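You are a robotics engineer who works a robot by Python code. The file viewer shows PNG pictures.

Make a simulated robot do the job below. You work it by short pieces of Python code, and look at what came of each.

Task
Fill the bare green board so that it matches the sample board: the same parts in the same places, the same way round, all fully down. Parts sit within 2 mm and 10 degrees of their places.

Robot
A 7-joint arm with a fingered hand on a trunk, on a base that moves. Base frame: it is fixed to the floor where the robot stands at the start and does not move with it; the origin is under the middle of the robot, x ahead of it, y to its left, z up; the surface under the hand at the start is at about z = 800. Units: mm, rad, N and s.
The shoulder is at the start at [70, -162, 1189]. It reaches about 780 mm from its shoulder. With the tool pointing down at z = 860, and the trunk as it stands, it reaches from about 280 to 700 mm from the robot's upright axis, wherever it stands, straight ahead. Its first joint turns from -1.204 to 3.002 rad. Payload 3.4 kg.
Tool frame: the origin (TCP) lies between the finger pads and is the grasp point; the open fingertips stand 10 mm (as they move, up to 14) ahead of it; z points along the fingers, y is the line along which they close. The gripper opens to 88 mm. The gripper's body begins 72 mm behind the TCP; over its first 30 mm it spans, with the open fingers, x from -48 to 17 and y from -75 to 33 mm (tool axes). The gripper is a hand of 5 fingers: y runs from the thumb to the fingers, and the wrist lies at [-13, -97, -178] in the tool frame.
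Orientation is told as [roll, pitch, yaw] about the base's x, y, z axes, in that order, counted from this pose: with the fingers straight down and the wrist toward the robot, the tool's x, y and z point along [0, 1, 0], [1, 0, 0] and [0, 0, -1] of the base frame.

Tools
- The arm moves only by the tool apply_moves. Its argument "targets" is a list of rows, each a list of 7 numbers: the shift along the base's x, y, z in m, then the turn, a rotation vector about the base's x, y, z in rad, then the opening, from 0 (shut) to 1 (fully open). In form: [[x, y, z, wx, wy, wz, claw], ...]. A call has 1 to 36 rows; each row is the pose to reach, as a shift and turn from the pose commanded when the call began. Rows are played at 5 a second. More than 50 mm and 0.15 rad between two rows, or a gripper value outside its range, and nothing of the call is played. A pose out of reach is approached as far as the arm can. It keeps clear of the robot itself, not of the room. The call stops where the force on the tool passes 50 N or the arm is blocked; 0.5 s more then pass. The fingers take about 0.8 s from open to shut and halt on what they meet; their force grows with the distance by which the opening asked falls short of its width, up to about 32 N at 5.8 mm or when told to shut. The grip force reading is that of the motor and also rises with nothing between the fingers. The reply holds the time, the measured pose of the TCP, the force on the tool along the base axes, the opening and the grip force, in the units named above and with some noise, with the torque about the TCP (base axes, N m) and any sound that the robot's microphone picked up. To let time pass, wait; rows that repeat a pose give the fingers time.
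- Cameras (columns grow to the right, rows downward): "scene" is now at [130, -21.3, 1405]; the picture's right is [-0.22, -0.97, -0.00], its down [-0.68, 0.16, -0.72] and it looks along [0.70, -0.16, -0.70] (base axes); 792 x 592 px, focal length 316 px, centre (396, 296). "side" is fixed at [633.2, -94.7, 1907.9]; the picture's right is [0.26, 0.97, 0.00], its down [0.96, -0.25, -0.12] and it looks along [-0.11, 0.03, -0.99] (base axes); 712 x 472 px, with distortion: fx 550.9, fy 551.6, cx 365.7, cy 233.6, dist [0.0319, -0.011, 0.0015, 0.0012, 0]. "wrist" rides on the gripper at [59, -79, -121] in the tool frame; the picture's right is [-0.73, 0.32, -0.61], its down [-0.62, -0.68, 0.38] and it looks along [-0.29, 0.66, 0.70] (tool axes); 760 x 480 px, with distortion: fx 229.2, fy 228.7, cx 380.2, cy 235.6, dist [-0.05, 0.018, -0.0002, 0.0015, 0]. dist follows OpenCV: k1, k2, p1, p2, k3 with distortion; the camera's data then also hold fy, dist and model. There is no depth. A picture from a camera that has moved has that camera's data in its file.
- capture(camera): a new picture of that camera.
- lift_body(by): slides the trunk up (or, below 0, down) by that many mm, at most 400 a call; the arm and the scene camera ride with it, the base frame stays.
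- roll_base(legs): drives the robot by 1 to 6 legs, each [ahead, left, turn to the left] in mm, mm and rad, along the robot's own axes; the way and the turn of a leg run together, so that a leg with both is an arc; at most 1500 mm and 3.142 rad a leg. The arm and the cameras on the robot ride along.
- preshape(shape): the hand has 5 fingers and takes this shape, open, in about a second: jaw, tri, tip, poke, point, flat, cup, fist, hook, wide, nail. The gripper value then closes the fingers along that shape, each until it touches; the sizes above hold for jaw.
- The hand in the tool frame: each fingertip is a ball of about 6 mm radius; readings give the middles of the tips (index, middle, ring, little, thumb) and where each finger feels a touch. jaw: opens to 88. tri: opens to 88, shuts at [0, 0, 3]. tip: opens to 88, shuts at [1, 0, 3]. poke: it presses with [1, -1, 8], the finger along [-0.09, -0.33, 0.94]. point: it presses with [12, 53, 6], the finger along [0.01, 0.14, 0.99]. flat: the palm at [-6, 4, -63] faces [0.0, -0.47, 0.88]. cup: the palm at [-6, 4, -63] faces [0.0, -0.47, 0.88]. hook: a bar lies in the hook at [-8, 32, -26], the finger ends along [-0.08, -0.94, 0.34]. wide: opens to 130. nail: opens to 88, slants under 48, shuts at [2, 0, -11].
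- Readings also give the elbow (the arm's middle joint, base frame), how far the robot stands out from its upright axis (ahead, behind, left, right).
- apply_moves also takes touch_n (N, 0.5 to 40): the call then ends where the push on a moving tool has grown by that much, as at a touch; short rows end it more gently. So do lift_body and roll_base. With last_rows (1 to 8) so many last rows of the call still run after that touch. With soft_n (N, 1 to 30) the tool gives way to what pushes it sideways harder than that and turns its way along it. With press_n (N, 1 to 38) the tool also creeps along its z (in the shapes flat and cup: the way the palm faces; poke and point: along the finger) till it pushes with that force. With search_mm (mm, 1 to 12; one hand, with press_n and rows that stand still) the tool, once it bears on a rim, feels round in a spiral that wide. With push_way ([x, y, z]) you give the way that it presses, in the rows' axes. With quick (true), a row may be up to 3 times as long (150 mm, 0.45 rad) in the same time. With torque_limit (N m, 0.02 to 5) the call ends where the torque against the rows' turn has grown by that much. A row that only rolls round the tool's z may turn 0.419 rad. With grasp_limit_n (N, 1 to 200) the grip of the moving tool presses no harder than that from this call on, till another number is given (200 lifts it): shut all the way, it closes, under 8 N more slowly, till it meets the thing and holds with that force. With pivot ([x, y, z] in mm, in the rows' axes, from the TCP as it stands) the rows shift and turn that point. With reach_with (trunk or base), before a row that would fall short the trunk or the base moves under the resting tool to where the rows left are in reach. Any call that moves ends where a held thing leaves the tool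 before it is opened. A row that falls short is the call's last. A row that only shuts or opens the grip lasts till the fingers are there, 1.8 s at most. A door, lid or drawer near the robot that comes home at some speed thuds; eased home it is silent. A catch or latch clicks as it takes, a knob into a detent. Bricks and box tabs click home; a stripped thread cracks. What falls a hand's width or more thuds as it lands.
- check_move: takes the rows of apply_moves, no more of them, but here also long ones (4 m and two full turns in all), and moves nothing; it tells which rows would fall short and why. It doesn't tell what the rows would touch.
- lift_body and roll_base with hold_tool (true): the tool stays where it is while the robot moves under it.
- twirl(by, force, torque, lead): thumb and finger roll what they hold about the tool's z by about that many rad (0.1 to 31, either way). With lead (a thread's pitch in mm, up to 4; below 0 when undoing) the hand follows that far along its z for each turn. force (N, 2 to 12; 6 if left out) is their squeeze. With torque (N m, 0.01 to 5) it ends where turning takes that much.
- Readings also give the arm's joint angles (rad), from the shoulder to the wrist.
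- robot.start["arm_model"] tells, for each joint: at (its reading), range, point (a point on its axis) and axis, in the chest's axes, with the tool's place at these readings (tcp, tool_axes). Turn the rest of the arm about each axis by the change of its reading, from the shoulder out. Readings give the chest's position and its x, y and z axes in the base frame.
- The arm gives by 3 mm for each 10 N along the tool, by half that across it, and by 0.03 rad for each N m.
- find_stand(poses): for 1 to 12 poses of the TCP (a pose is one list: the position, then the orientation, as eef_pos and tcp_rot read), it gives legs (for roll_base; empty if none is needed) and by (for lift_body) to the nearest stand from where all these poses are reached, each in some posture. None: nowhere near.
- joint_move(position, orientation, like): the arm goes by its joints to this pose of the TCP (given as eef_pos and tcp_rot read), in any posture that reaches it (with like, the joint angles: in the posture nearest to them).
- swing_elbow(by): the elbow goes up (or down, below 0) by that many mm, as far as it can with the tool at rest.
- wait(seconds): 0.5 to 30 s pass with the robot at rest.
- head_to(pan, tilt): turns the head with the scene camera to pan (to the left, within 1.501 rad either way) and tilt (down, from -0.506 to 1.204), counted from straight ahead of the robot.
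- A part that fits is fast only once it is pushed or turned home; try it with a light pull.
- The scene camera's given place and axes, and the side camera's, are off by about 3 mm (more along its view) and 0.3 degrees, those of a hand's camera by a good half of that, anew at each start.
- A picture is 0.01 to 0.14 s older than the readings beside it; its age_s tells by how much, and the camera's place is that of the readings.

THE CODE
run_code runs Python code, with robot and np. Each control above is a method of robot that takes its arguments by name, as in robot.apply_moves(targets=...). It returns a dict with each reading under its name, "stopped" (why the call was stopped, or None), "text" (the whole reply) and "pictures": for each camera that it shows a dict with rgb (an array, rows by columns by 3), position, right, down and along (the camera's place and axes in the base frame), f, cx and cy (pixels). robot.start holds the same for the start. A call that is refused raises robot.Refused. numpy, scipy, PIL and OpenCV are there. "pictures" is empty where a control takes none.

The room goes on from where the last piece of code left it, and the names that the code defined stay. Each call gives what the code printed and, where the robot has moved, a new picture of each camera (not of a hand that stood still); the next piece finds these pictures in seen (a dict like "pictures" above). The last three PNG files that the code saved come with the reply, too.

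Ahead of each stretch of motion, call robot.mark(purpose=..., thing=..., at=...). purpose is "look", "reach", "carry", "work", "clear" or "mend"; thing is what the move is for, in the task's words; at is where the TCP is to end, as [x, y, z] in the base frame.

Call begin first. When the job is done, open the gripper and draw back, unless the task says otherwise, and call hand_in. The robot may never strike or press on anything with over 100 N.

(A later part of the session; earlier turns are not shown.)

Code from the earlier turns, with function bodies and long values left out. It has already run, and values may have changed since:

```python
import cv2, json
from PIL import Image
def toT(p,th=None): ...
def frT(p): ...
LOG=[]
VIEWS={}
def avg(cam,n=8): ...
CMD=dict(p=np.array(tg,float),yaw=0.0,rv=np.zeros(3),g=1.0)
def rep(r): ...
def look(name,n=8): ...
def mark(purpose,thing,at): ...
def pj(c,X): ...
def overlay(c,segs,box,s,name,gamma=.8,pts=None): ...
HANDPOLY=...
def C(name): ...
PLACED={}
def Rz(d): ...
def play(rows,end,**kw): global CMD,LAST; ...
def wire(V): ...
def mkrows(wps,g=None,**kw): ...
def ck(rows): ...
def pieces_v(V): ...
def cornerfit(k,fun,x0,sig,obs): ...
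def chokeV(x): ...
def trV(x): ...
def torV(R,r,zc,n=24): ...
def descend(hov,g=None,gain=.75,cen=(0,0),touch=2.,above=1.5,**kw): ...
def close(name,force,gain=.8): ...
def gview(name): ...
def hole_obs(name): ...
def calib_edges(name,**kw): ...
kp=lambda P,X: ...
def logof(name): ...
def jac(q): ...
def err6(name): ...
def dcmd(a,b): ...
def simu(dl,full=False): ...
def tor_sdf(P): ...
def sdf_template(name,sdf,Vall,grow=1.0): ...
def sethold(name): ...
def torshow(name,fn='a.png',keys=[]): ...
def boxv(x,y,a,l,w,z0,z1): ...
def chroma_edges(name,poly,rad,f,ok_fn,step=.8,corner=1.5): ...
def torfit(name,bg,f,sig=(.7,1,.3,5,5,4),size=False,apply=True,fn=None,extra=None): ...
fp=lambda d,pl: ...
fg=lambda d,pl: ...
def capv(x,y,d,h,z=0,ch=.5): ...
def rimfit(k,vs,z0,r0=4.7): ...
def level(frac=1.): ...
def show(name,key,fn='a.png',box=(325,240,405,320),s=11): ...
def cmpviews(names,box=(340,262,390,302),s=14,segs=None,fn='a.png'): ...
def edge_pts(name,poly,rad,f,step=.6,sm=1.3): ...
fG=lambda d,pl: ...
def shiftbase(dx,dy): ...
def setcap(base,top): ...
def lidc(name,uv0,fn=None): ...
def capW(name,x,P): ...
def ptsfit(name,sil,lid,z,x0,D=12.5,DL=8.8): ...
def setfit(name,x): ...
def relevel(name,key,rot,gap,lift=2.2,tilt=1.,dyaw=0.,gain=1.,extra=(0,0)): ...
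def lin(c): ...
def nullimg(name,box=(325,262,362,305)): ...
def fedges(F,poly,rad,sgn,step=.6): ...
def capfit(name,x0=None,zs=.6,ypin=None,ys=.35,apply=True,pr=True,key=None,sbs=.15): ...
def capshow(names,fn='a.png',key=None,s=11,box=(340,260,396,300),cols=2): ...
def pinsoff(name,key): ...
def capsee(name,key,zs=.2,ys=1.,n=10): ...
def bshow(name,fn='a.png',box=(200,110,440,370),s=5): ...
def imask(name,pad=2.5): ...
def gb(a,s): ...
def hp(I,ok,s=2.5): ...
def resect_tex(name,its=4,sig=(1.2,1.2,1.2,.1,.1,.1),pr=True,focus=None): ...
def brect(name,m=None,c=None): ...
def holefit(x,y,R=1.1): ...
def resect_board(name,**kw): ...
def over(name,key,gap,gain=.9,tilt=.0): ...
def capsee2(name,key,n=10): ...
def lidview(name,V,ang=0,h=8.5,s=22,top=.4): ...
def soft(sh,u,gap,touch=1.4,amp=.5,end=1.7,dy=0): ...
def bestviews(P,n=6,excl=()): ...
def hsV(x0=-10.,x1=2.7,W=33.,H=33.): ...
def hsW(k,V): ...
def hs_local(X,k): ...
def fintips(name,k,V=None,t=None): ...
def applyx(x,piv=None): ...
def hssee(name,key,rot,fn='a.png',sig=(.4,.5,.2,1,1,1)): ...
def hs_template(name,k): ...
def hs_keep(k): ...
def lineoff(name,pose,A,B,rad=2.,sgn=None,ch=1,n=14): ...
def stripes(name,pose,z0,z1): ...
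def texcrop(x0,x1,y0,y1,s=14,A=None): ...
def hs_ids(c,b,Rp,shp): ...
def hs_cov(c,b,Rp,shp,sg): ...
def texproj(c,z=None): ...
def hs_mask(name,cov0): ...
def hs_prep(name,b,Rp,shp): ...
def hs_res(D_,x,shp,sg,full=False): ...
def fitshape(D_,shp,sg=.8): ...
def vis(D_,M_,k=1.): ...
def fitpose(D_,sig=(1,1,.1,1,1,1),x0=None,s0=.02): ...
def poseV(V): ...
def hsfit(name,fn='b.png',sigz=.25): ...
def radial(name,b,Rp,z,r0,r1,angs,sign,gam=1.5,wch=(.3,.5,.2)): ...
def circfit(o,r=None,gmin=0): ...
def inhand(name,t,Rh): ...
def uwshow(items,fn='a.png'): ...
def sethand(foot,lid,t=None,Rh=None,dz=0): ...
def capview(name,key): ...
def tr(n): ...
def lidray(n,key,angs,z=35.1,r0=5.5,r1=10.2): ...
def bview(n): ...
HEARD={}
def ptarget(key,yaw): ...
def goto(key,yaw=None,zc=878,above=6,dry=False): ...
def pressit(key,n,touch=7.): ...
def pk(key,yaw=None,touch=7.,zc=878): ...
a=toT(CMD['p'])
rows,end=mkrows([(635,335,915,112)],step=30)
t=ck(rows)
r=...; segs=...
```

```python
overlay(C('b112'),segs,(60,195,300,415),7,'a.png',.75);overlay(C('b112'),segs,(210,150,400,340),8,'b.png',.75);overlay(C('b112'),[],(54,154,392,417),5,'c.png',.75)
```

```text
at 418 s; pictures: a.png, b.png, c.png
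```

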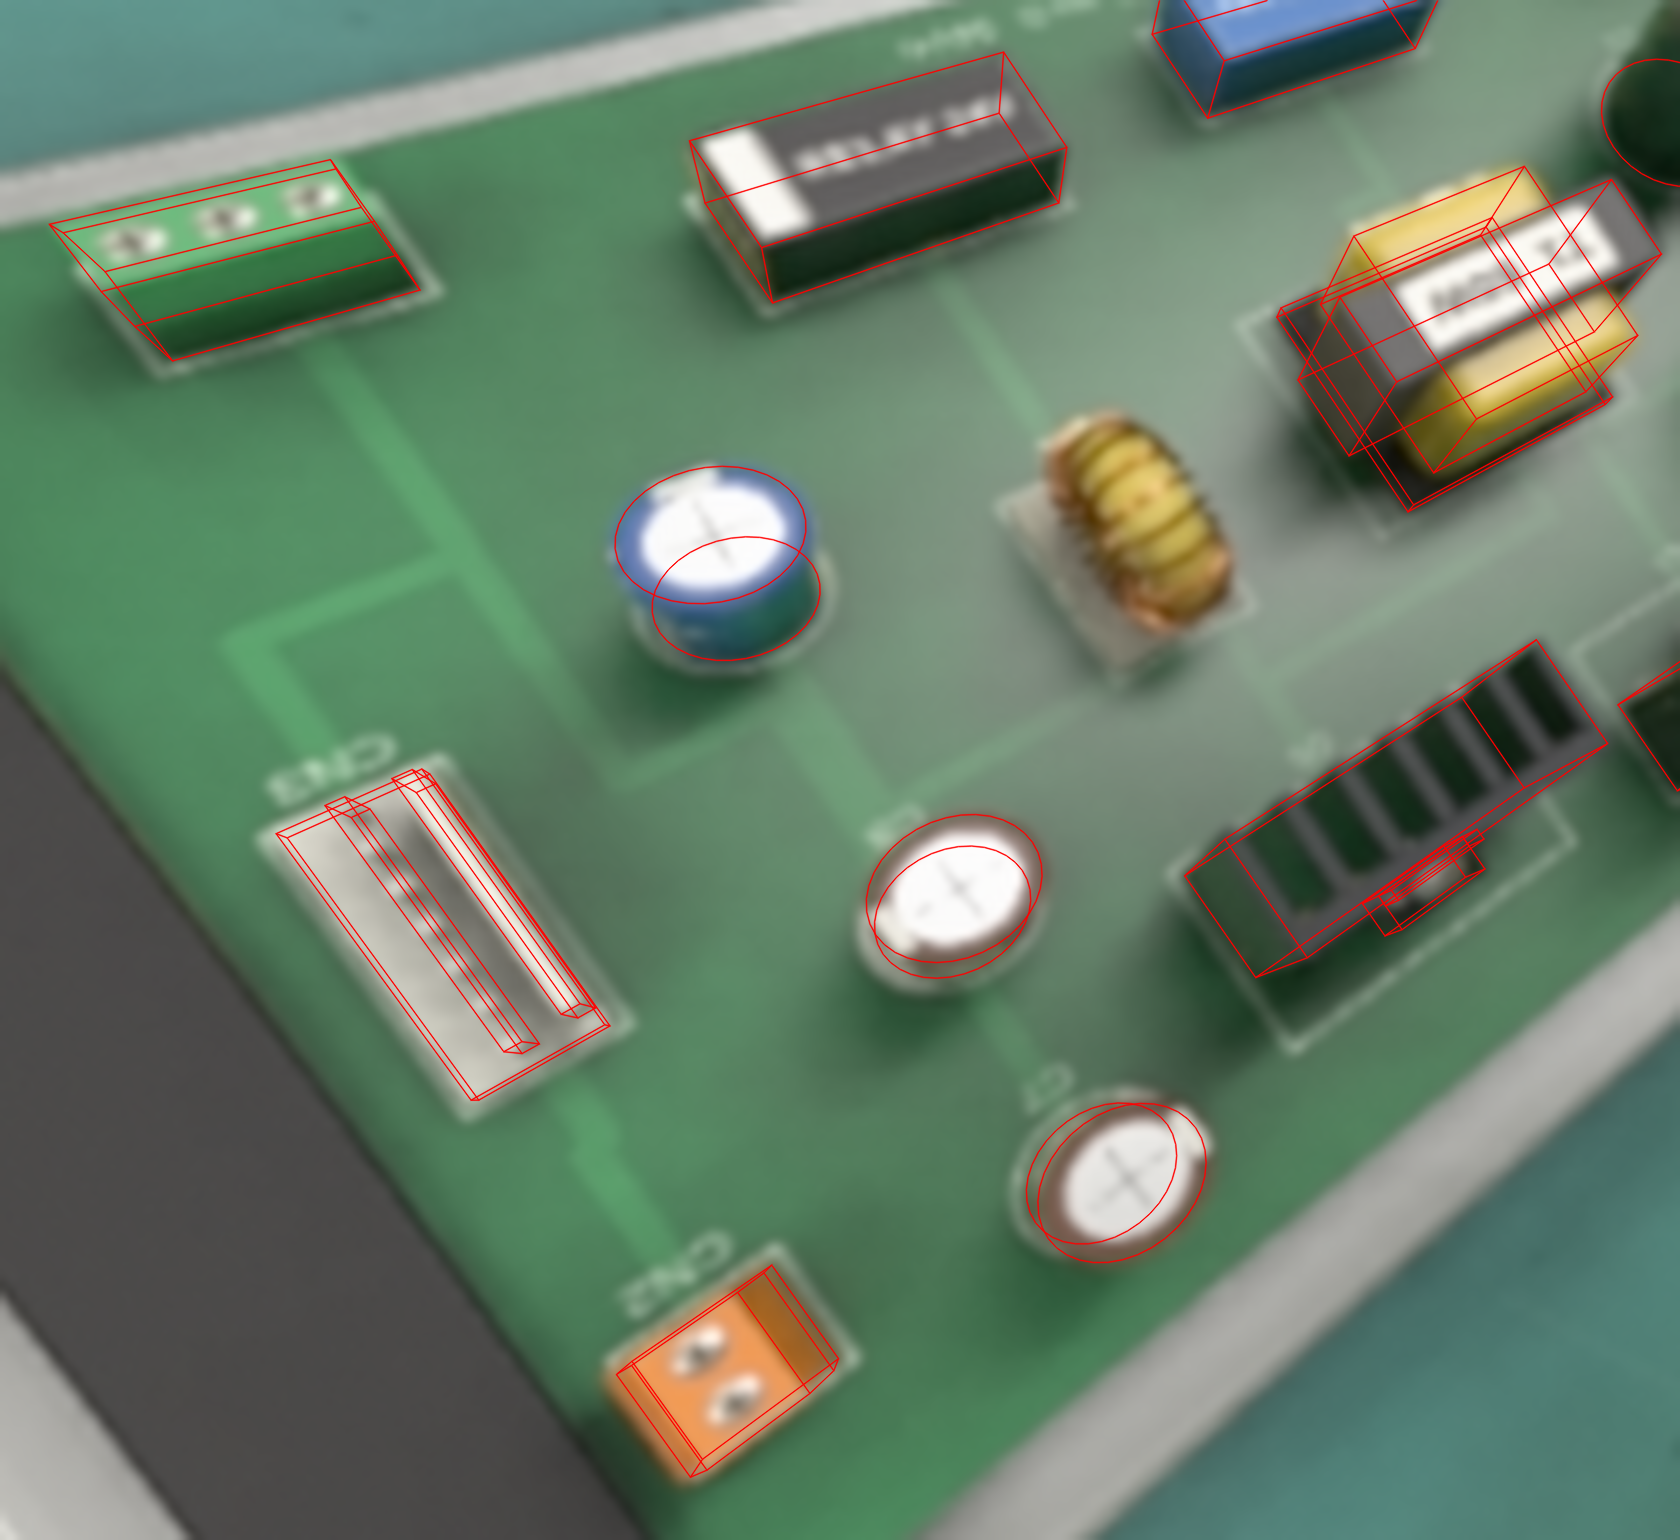

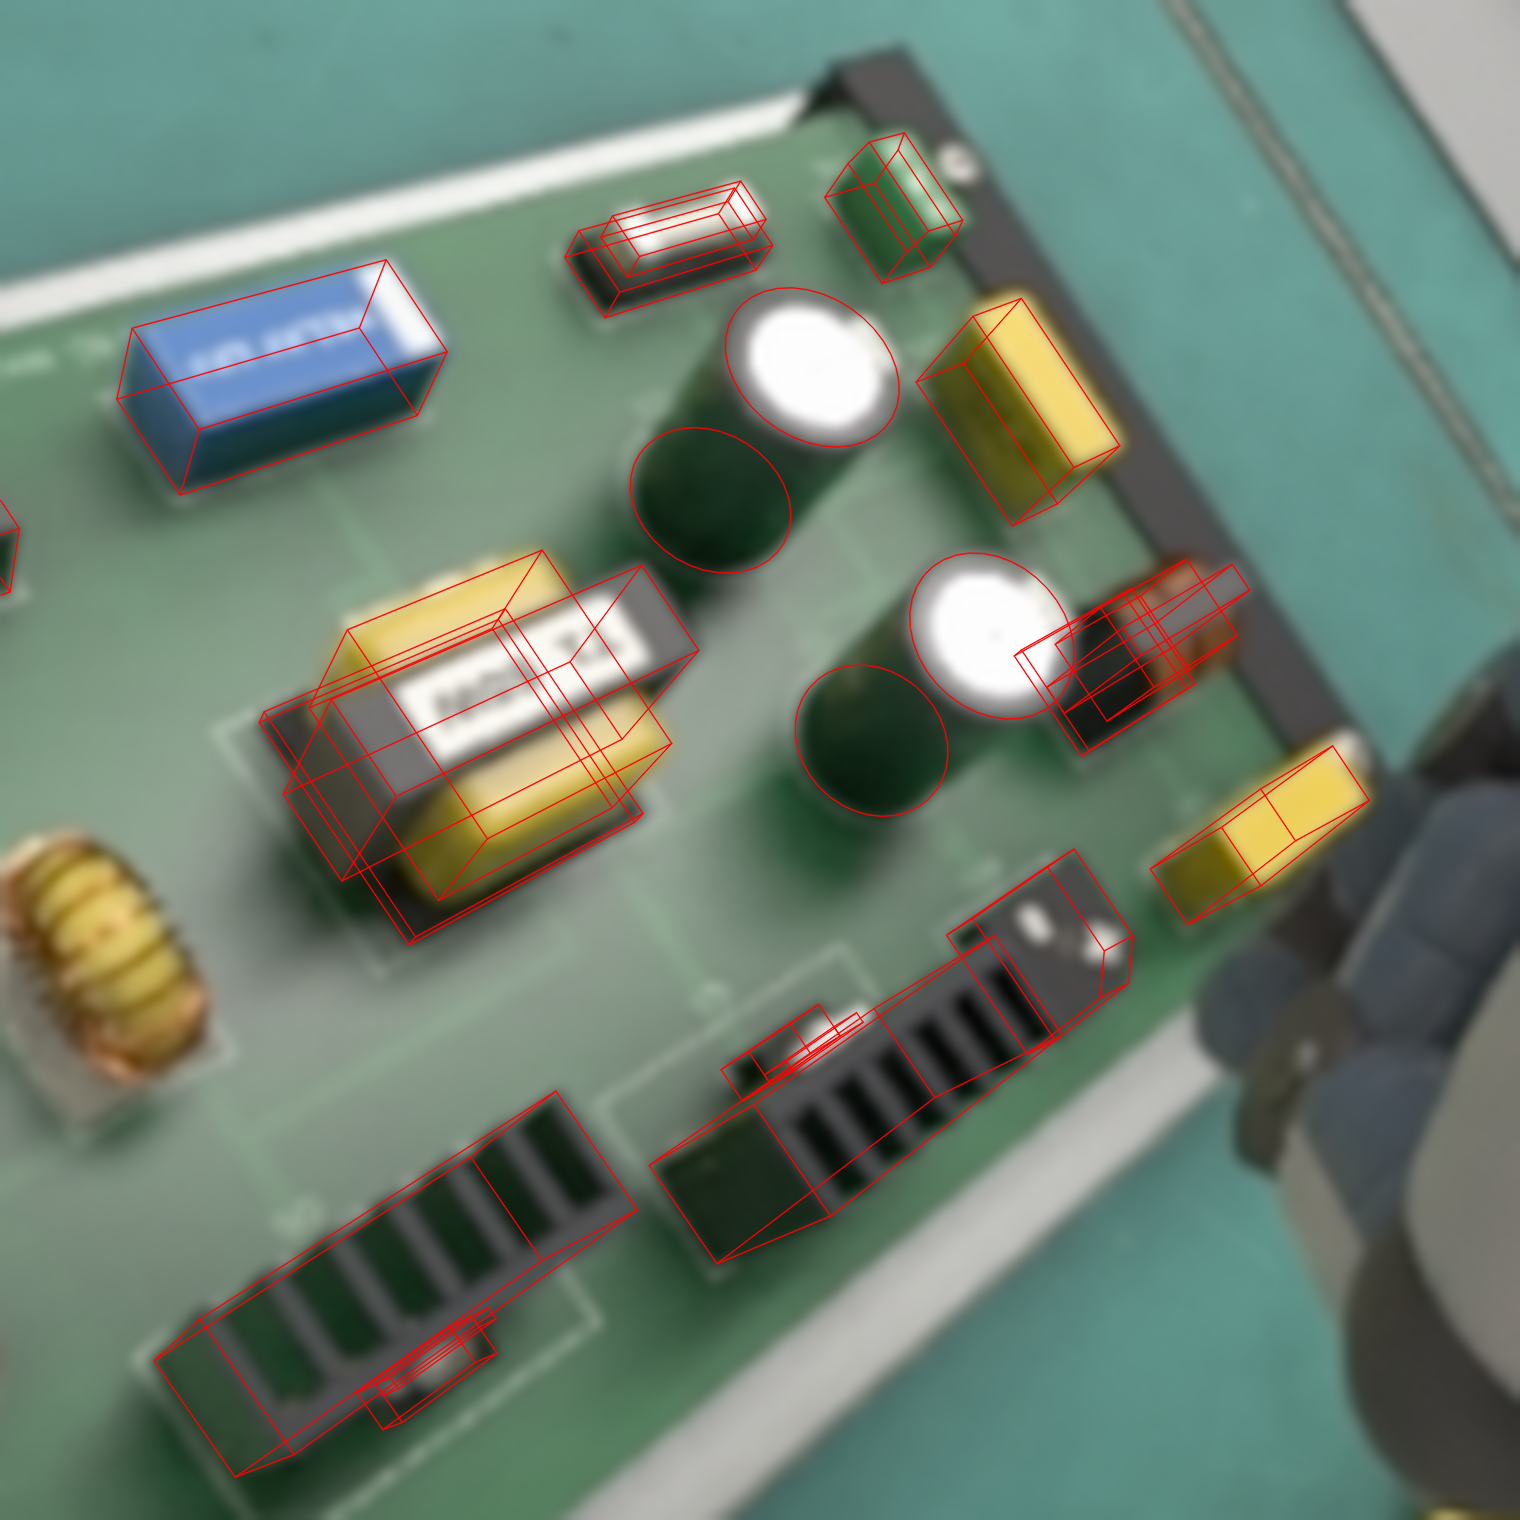

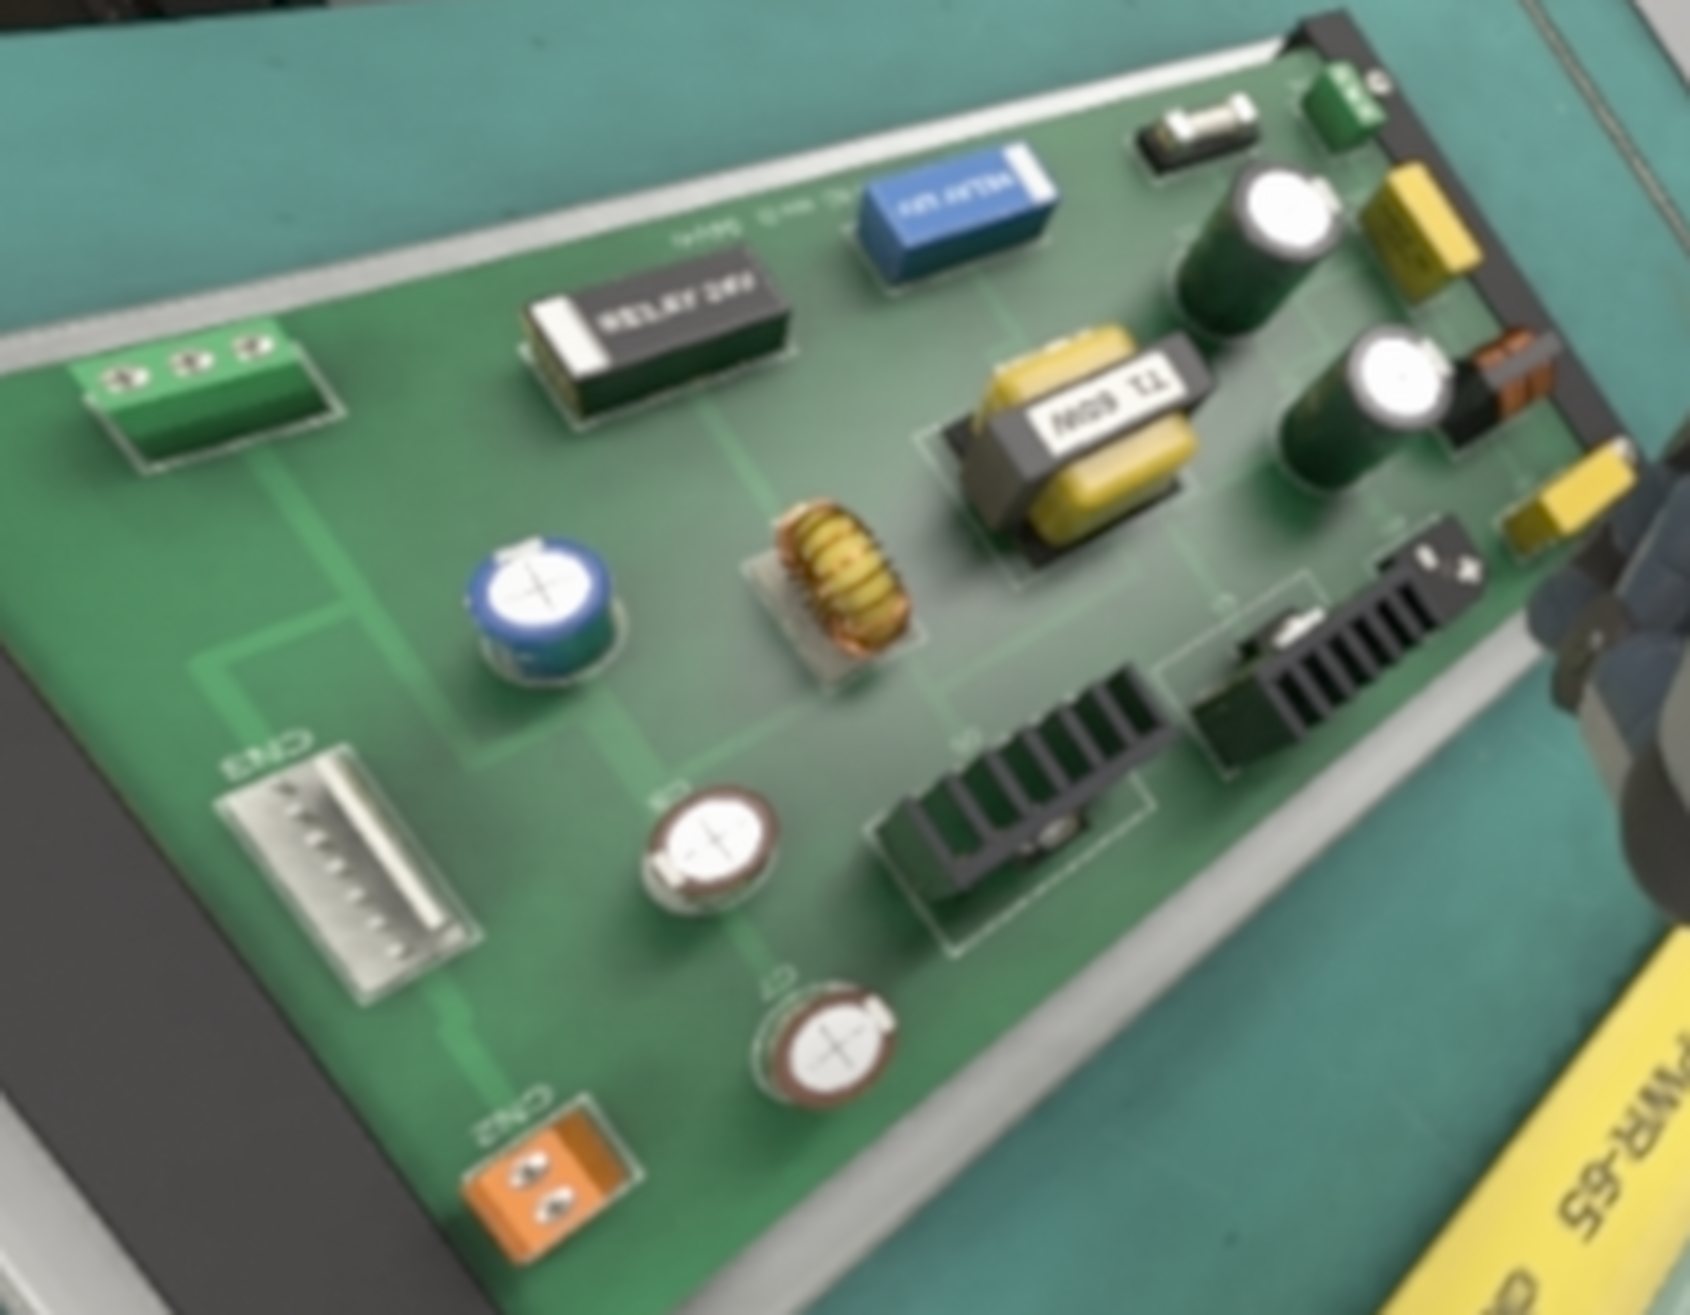

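```python
cs=avg('side',24);A_=np.clip(cs['rgb'],0,255).astype(np.uint8)
Image.fromarray(A_[335:440,455:620]).resize((1650,1050),Image.LANCZOS).save('a.png')
Image.fromarray(np.clip(C('b112')['rgb'][310:480,350:580],0,255).astype(np.uint8)).resize((1380,1020),Image.LANCZOS).save('b.png')
# stored wrist views that show most of the sample
Sp=np.array([[x_,y_,850.] for x_ in(760,800,840) for y_ in(250,330,410)]);sc=[]
for n in VIEWS:
    try:
        c=C(n);uv=pj(c,Sp);ok=(uv[:,0]>0)&(uv[:,0]<760)&(uv[:,1]>0)&(uv[:,1]<480)&(((frT(Sp)-c['position'])@c['along'])>30)
        vis_=[o and cv2.pointPolygonTest(np.array(HANDPOLY,np.float32),tuple(map(float,u)),False)<0 for o,u in zip(ok,uv)];sc.append((sum(vis_),-np.linalg.norm(toT(c['position'])-Sp.mean(0)).round(),n))
    except Exception as e:pass
print(sorted(sc)[::-1][:12])
```

```text
[(9, np.float64(-290.0), 'b37'), (9, np.float64(-291.0), 'b36'), (9, np.float64(-330.0), 'b35'), (9, np.float64(-330.0), 'b34'), (9, np.float64(-330.0), 'b33'), (9, np.float64(-332.0), 'b32'), (9, np.float64(-413.0), 'h16'), (9, np.float64(-415.0), 'g16'), (9, np.float64(-422.0), 'f16'), (9, np.float64(-441.0), 'w1'), (9, np.float64(-583.0), 'g18'), (9, np.float64(-585.0), 'h18')]
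at 418 s; pictures: a.png, b.png
```

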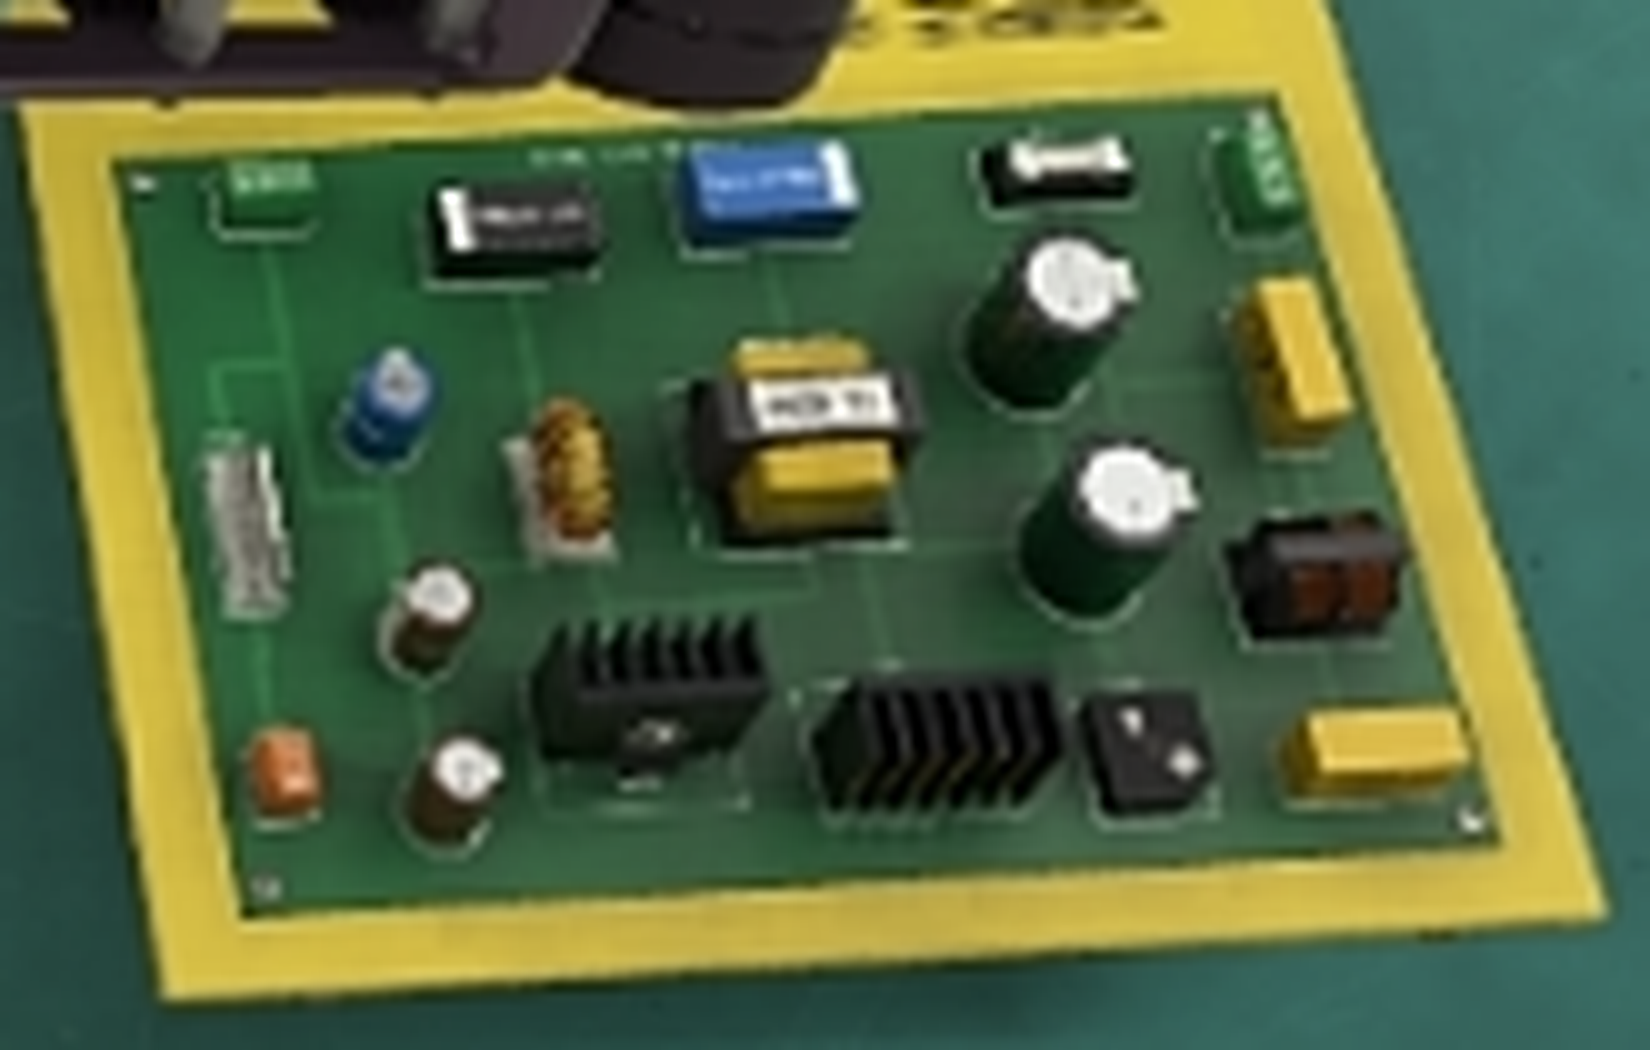

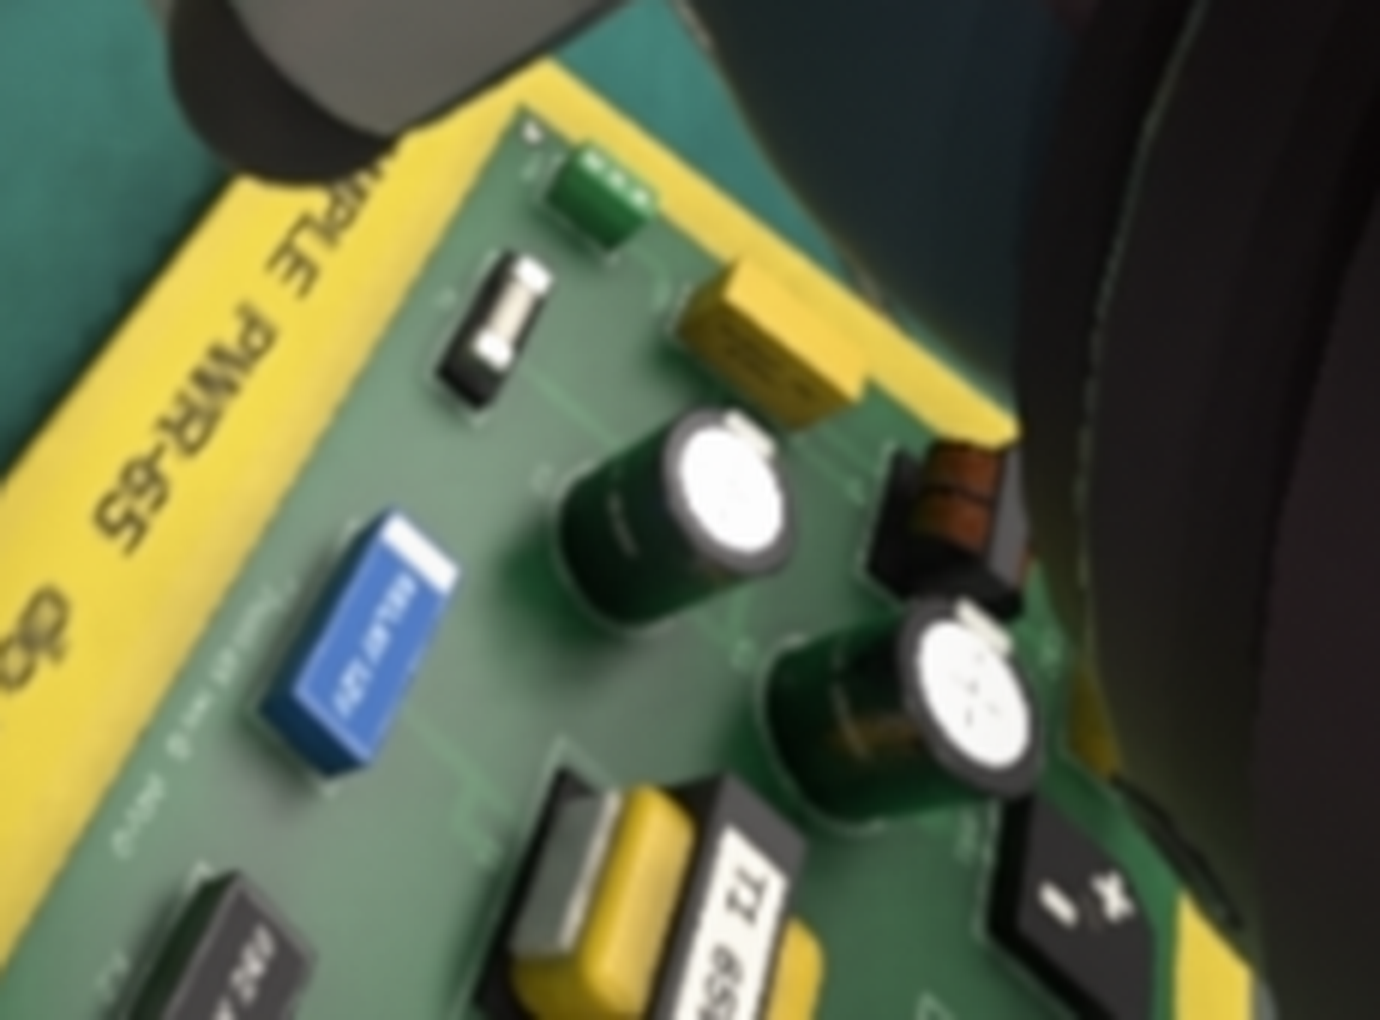

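```python
def crop(n,box,s):return Image.fromarray(np.clip((np.clip(C(n)['rgb'][box[1]:box[3],box[0]:box[2]],0,255)/255)**.8*255,0,255).astype(np.uint8)).resize(((box[2]-box[0])*s,(box[3]-box[1])*s),Image.LANCZOS)
for n,fn in(('b37','a.png'),('h16','b.png')):
    uv=pj(C(n),np.array([[x_,y_,850.] for x_ in(720,880) for y_ in(200,460)]));x0,y0=np.maximum(uv.min(0)-5,0).astype(int);x1,y1=np.minimum(uv.max(0)+5,[760,480]).astype(int);s=int(min(1700/(x1-x0),1300/(y1-y0)));print(n,x0,y0,x1,y1,s,toT(C(n)['position']));crop(n,(x0,y0,x1,y1),s).save(fn)
print(toT(C('b108')['position']));crop('b108',(250,170,450,380),7).save('c.png')
```

```text
b37 164 0 458 206 5 [536.23 280.26 958.94]
h16 344 0 482 156 8 [531.32  32.83 951.82]
[573.07 129.65 975.34]
at 418 s; pictures: a.png, b.png, c.png
```

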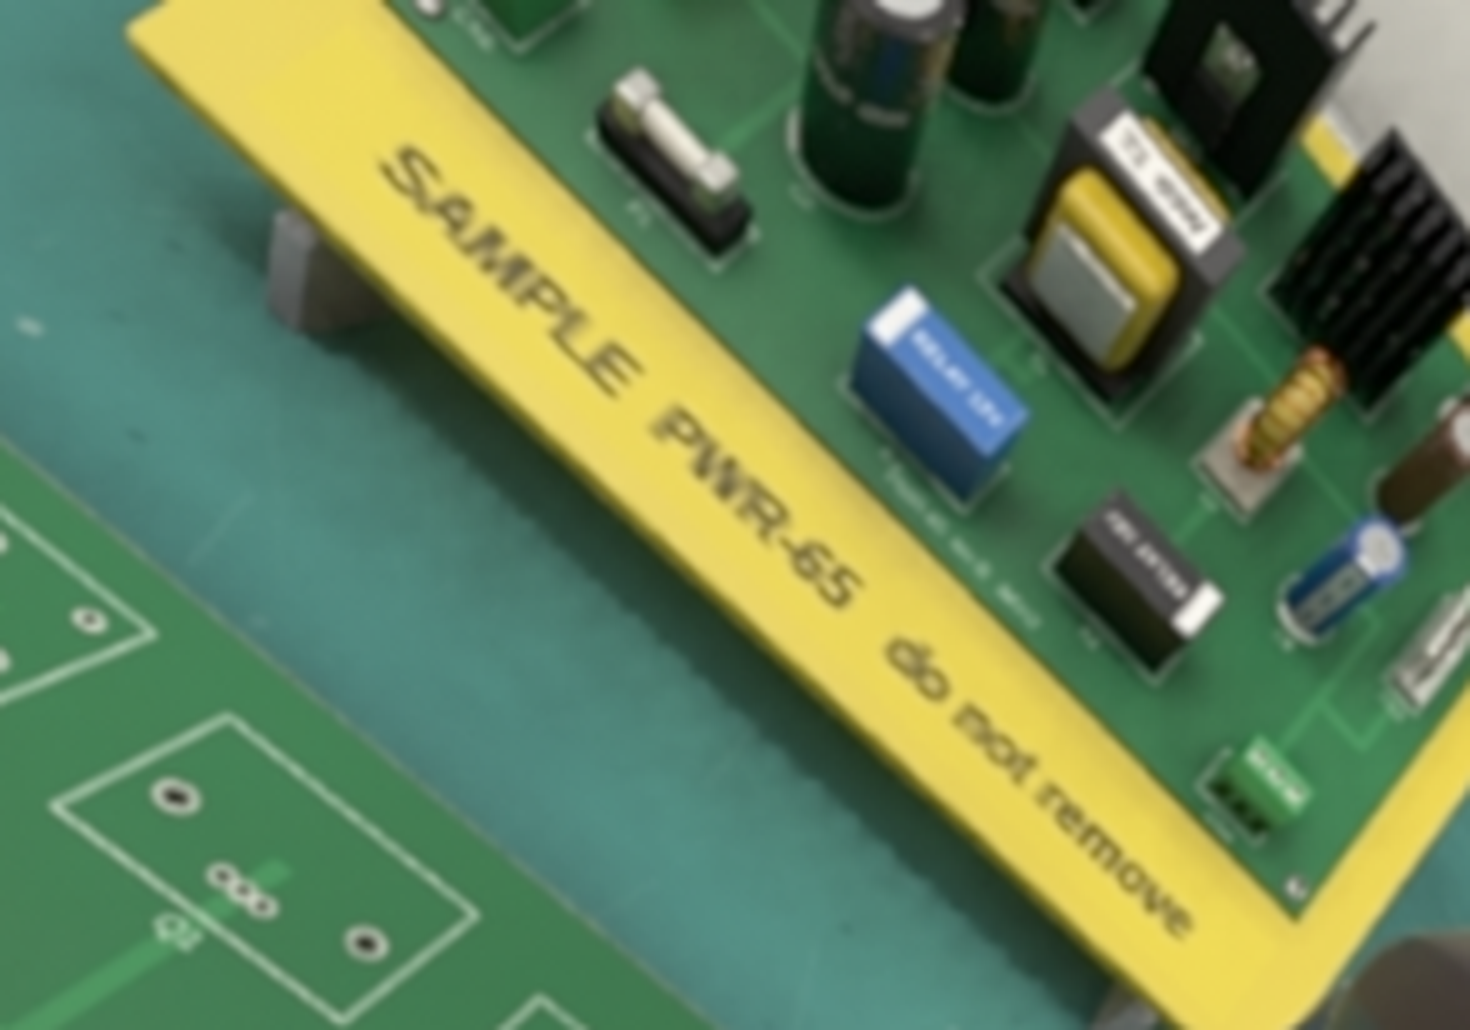

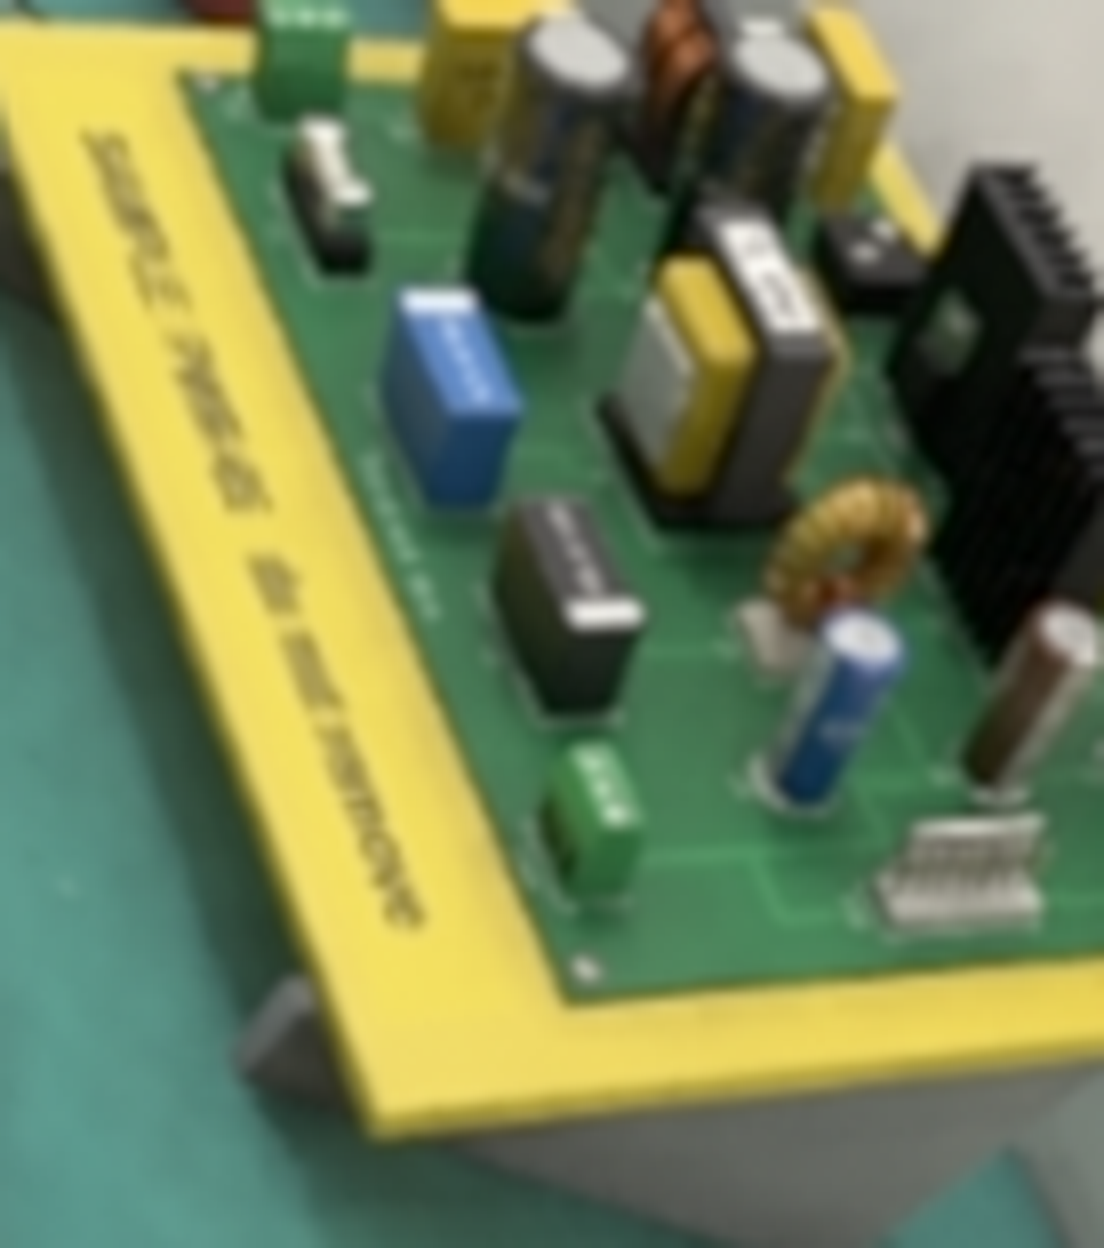

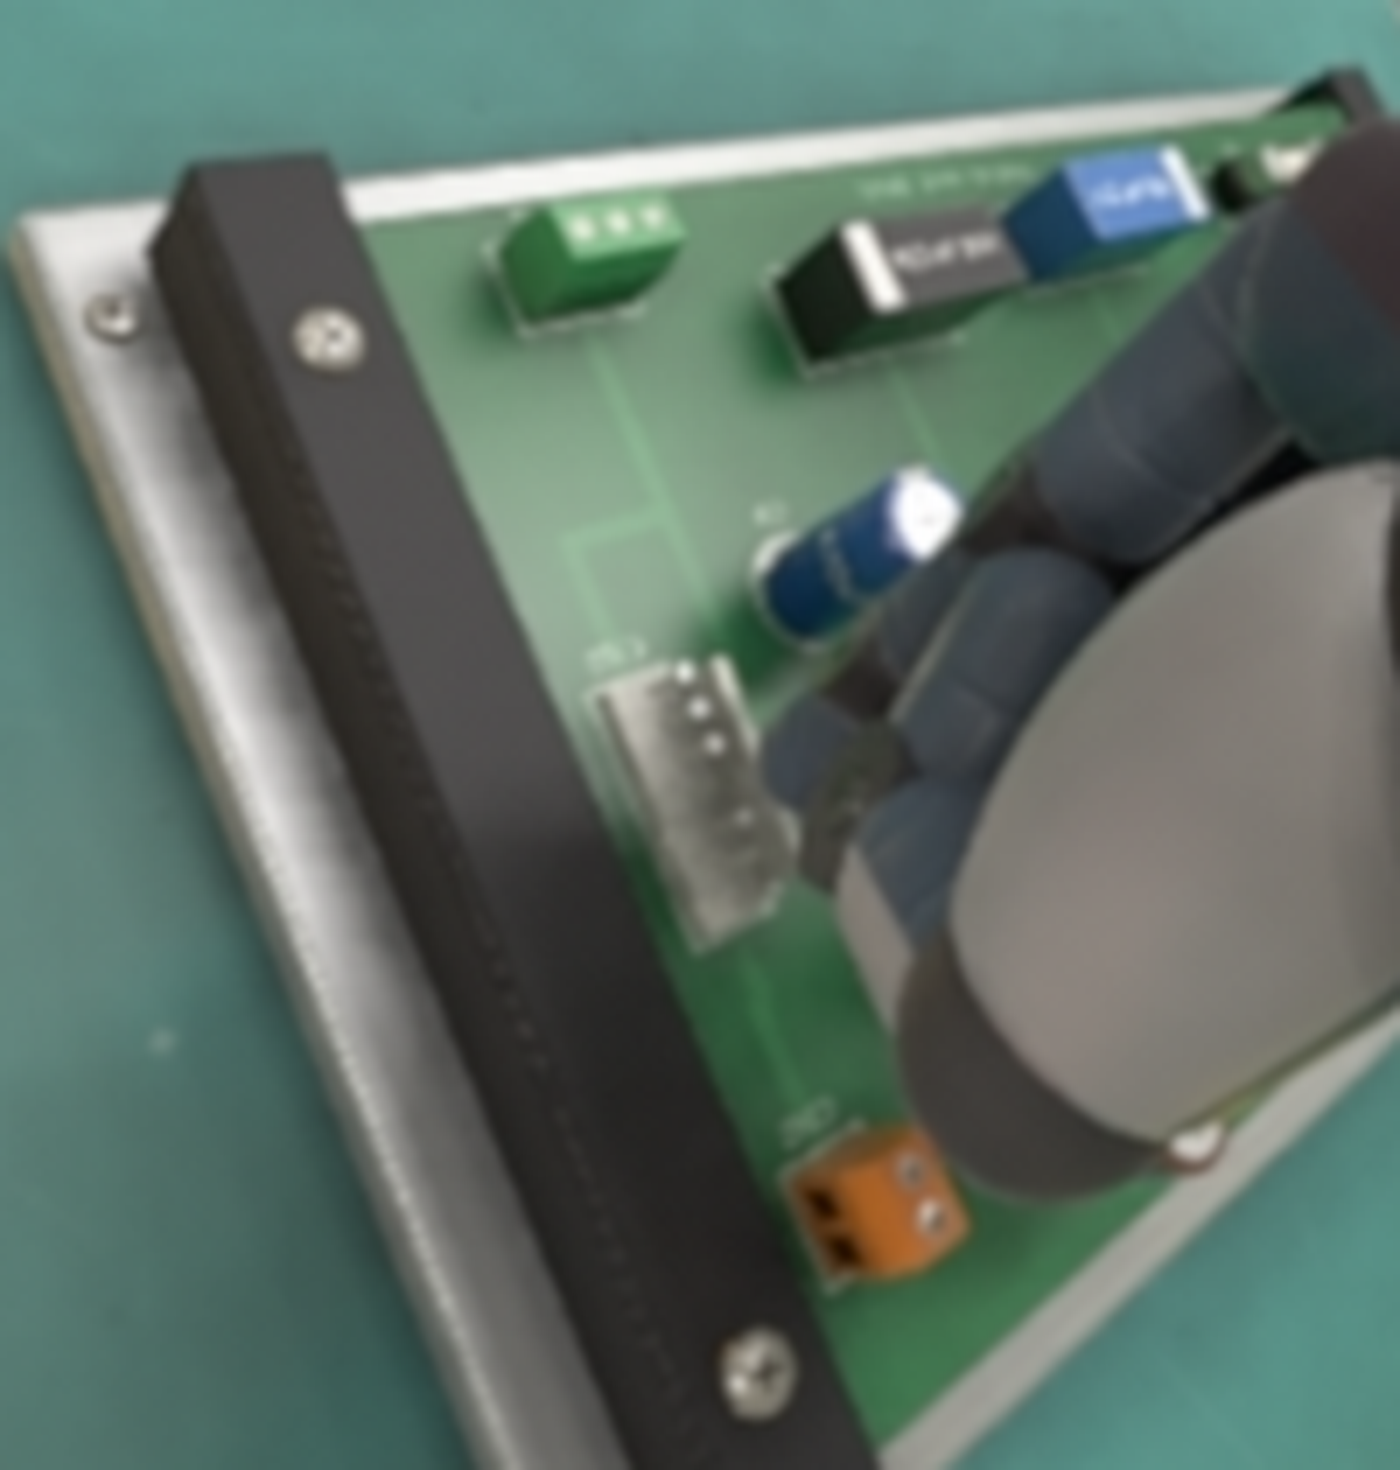

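```python
mark('clear','board',(640,110,970))
rows,end=mkrows([(640,110,970,90)],step=42);t=ck(rows);print(t)
if 'every row' in t:
    r=play(rows,end)
    r=robot.preshape(shape='jaw');LAST=r;LOG.append(r);rep(r)
    cs=avg('side',24);A_=np.clip(cs['rgb'],0,255).astype(np.uint8)
    Image.fromarray(A_[205:440,435:625]).resize((1140,1410),Image.LANCZOS).save('a.png')
    look('end',12);crop('end',(270,110,580,330),5).save('b.png')
```

```text
every row is in reach
t 420.4 stop None eef [638.04 110.87 971.9 ] F [ 0.27  0.16 -0.3 ] M [0.04, 0.03, -0.01] open 0.0 gf 0.2 tips [0.9, 1.3, 3.2] [6.4, -2.1, -33.8] q [1.075, 1.632, -1.778, 1.986, -1.117, 0.517, 1.937] cz 1325.1
   > joints allow a turn about the tool's z of: [0.175, -2.793]
t 421.3 stop None eef [637.69 110.6  971.5 ] F [ 0.02 -0.1   0.  ] M [0.01, 0.02, 0.03] open 78.7 gf 0.1 tips [4.8, 45.1, 3.4] [1.5, -46.7, 2.6] q [1.075, 1.632, -1.778, 1.986, -1.115, 0.517, 1.937] cz 1325.1
end tcp [637.67 110.64 971.08] [ 0.15  1.15 89.74] cmd [640. 110. 970.] 90.0
at 422 s; pictures: scene, wrist, side, a.png, b.png
```

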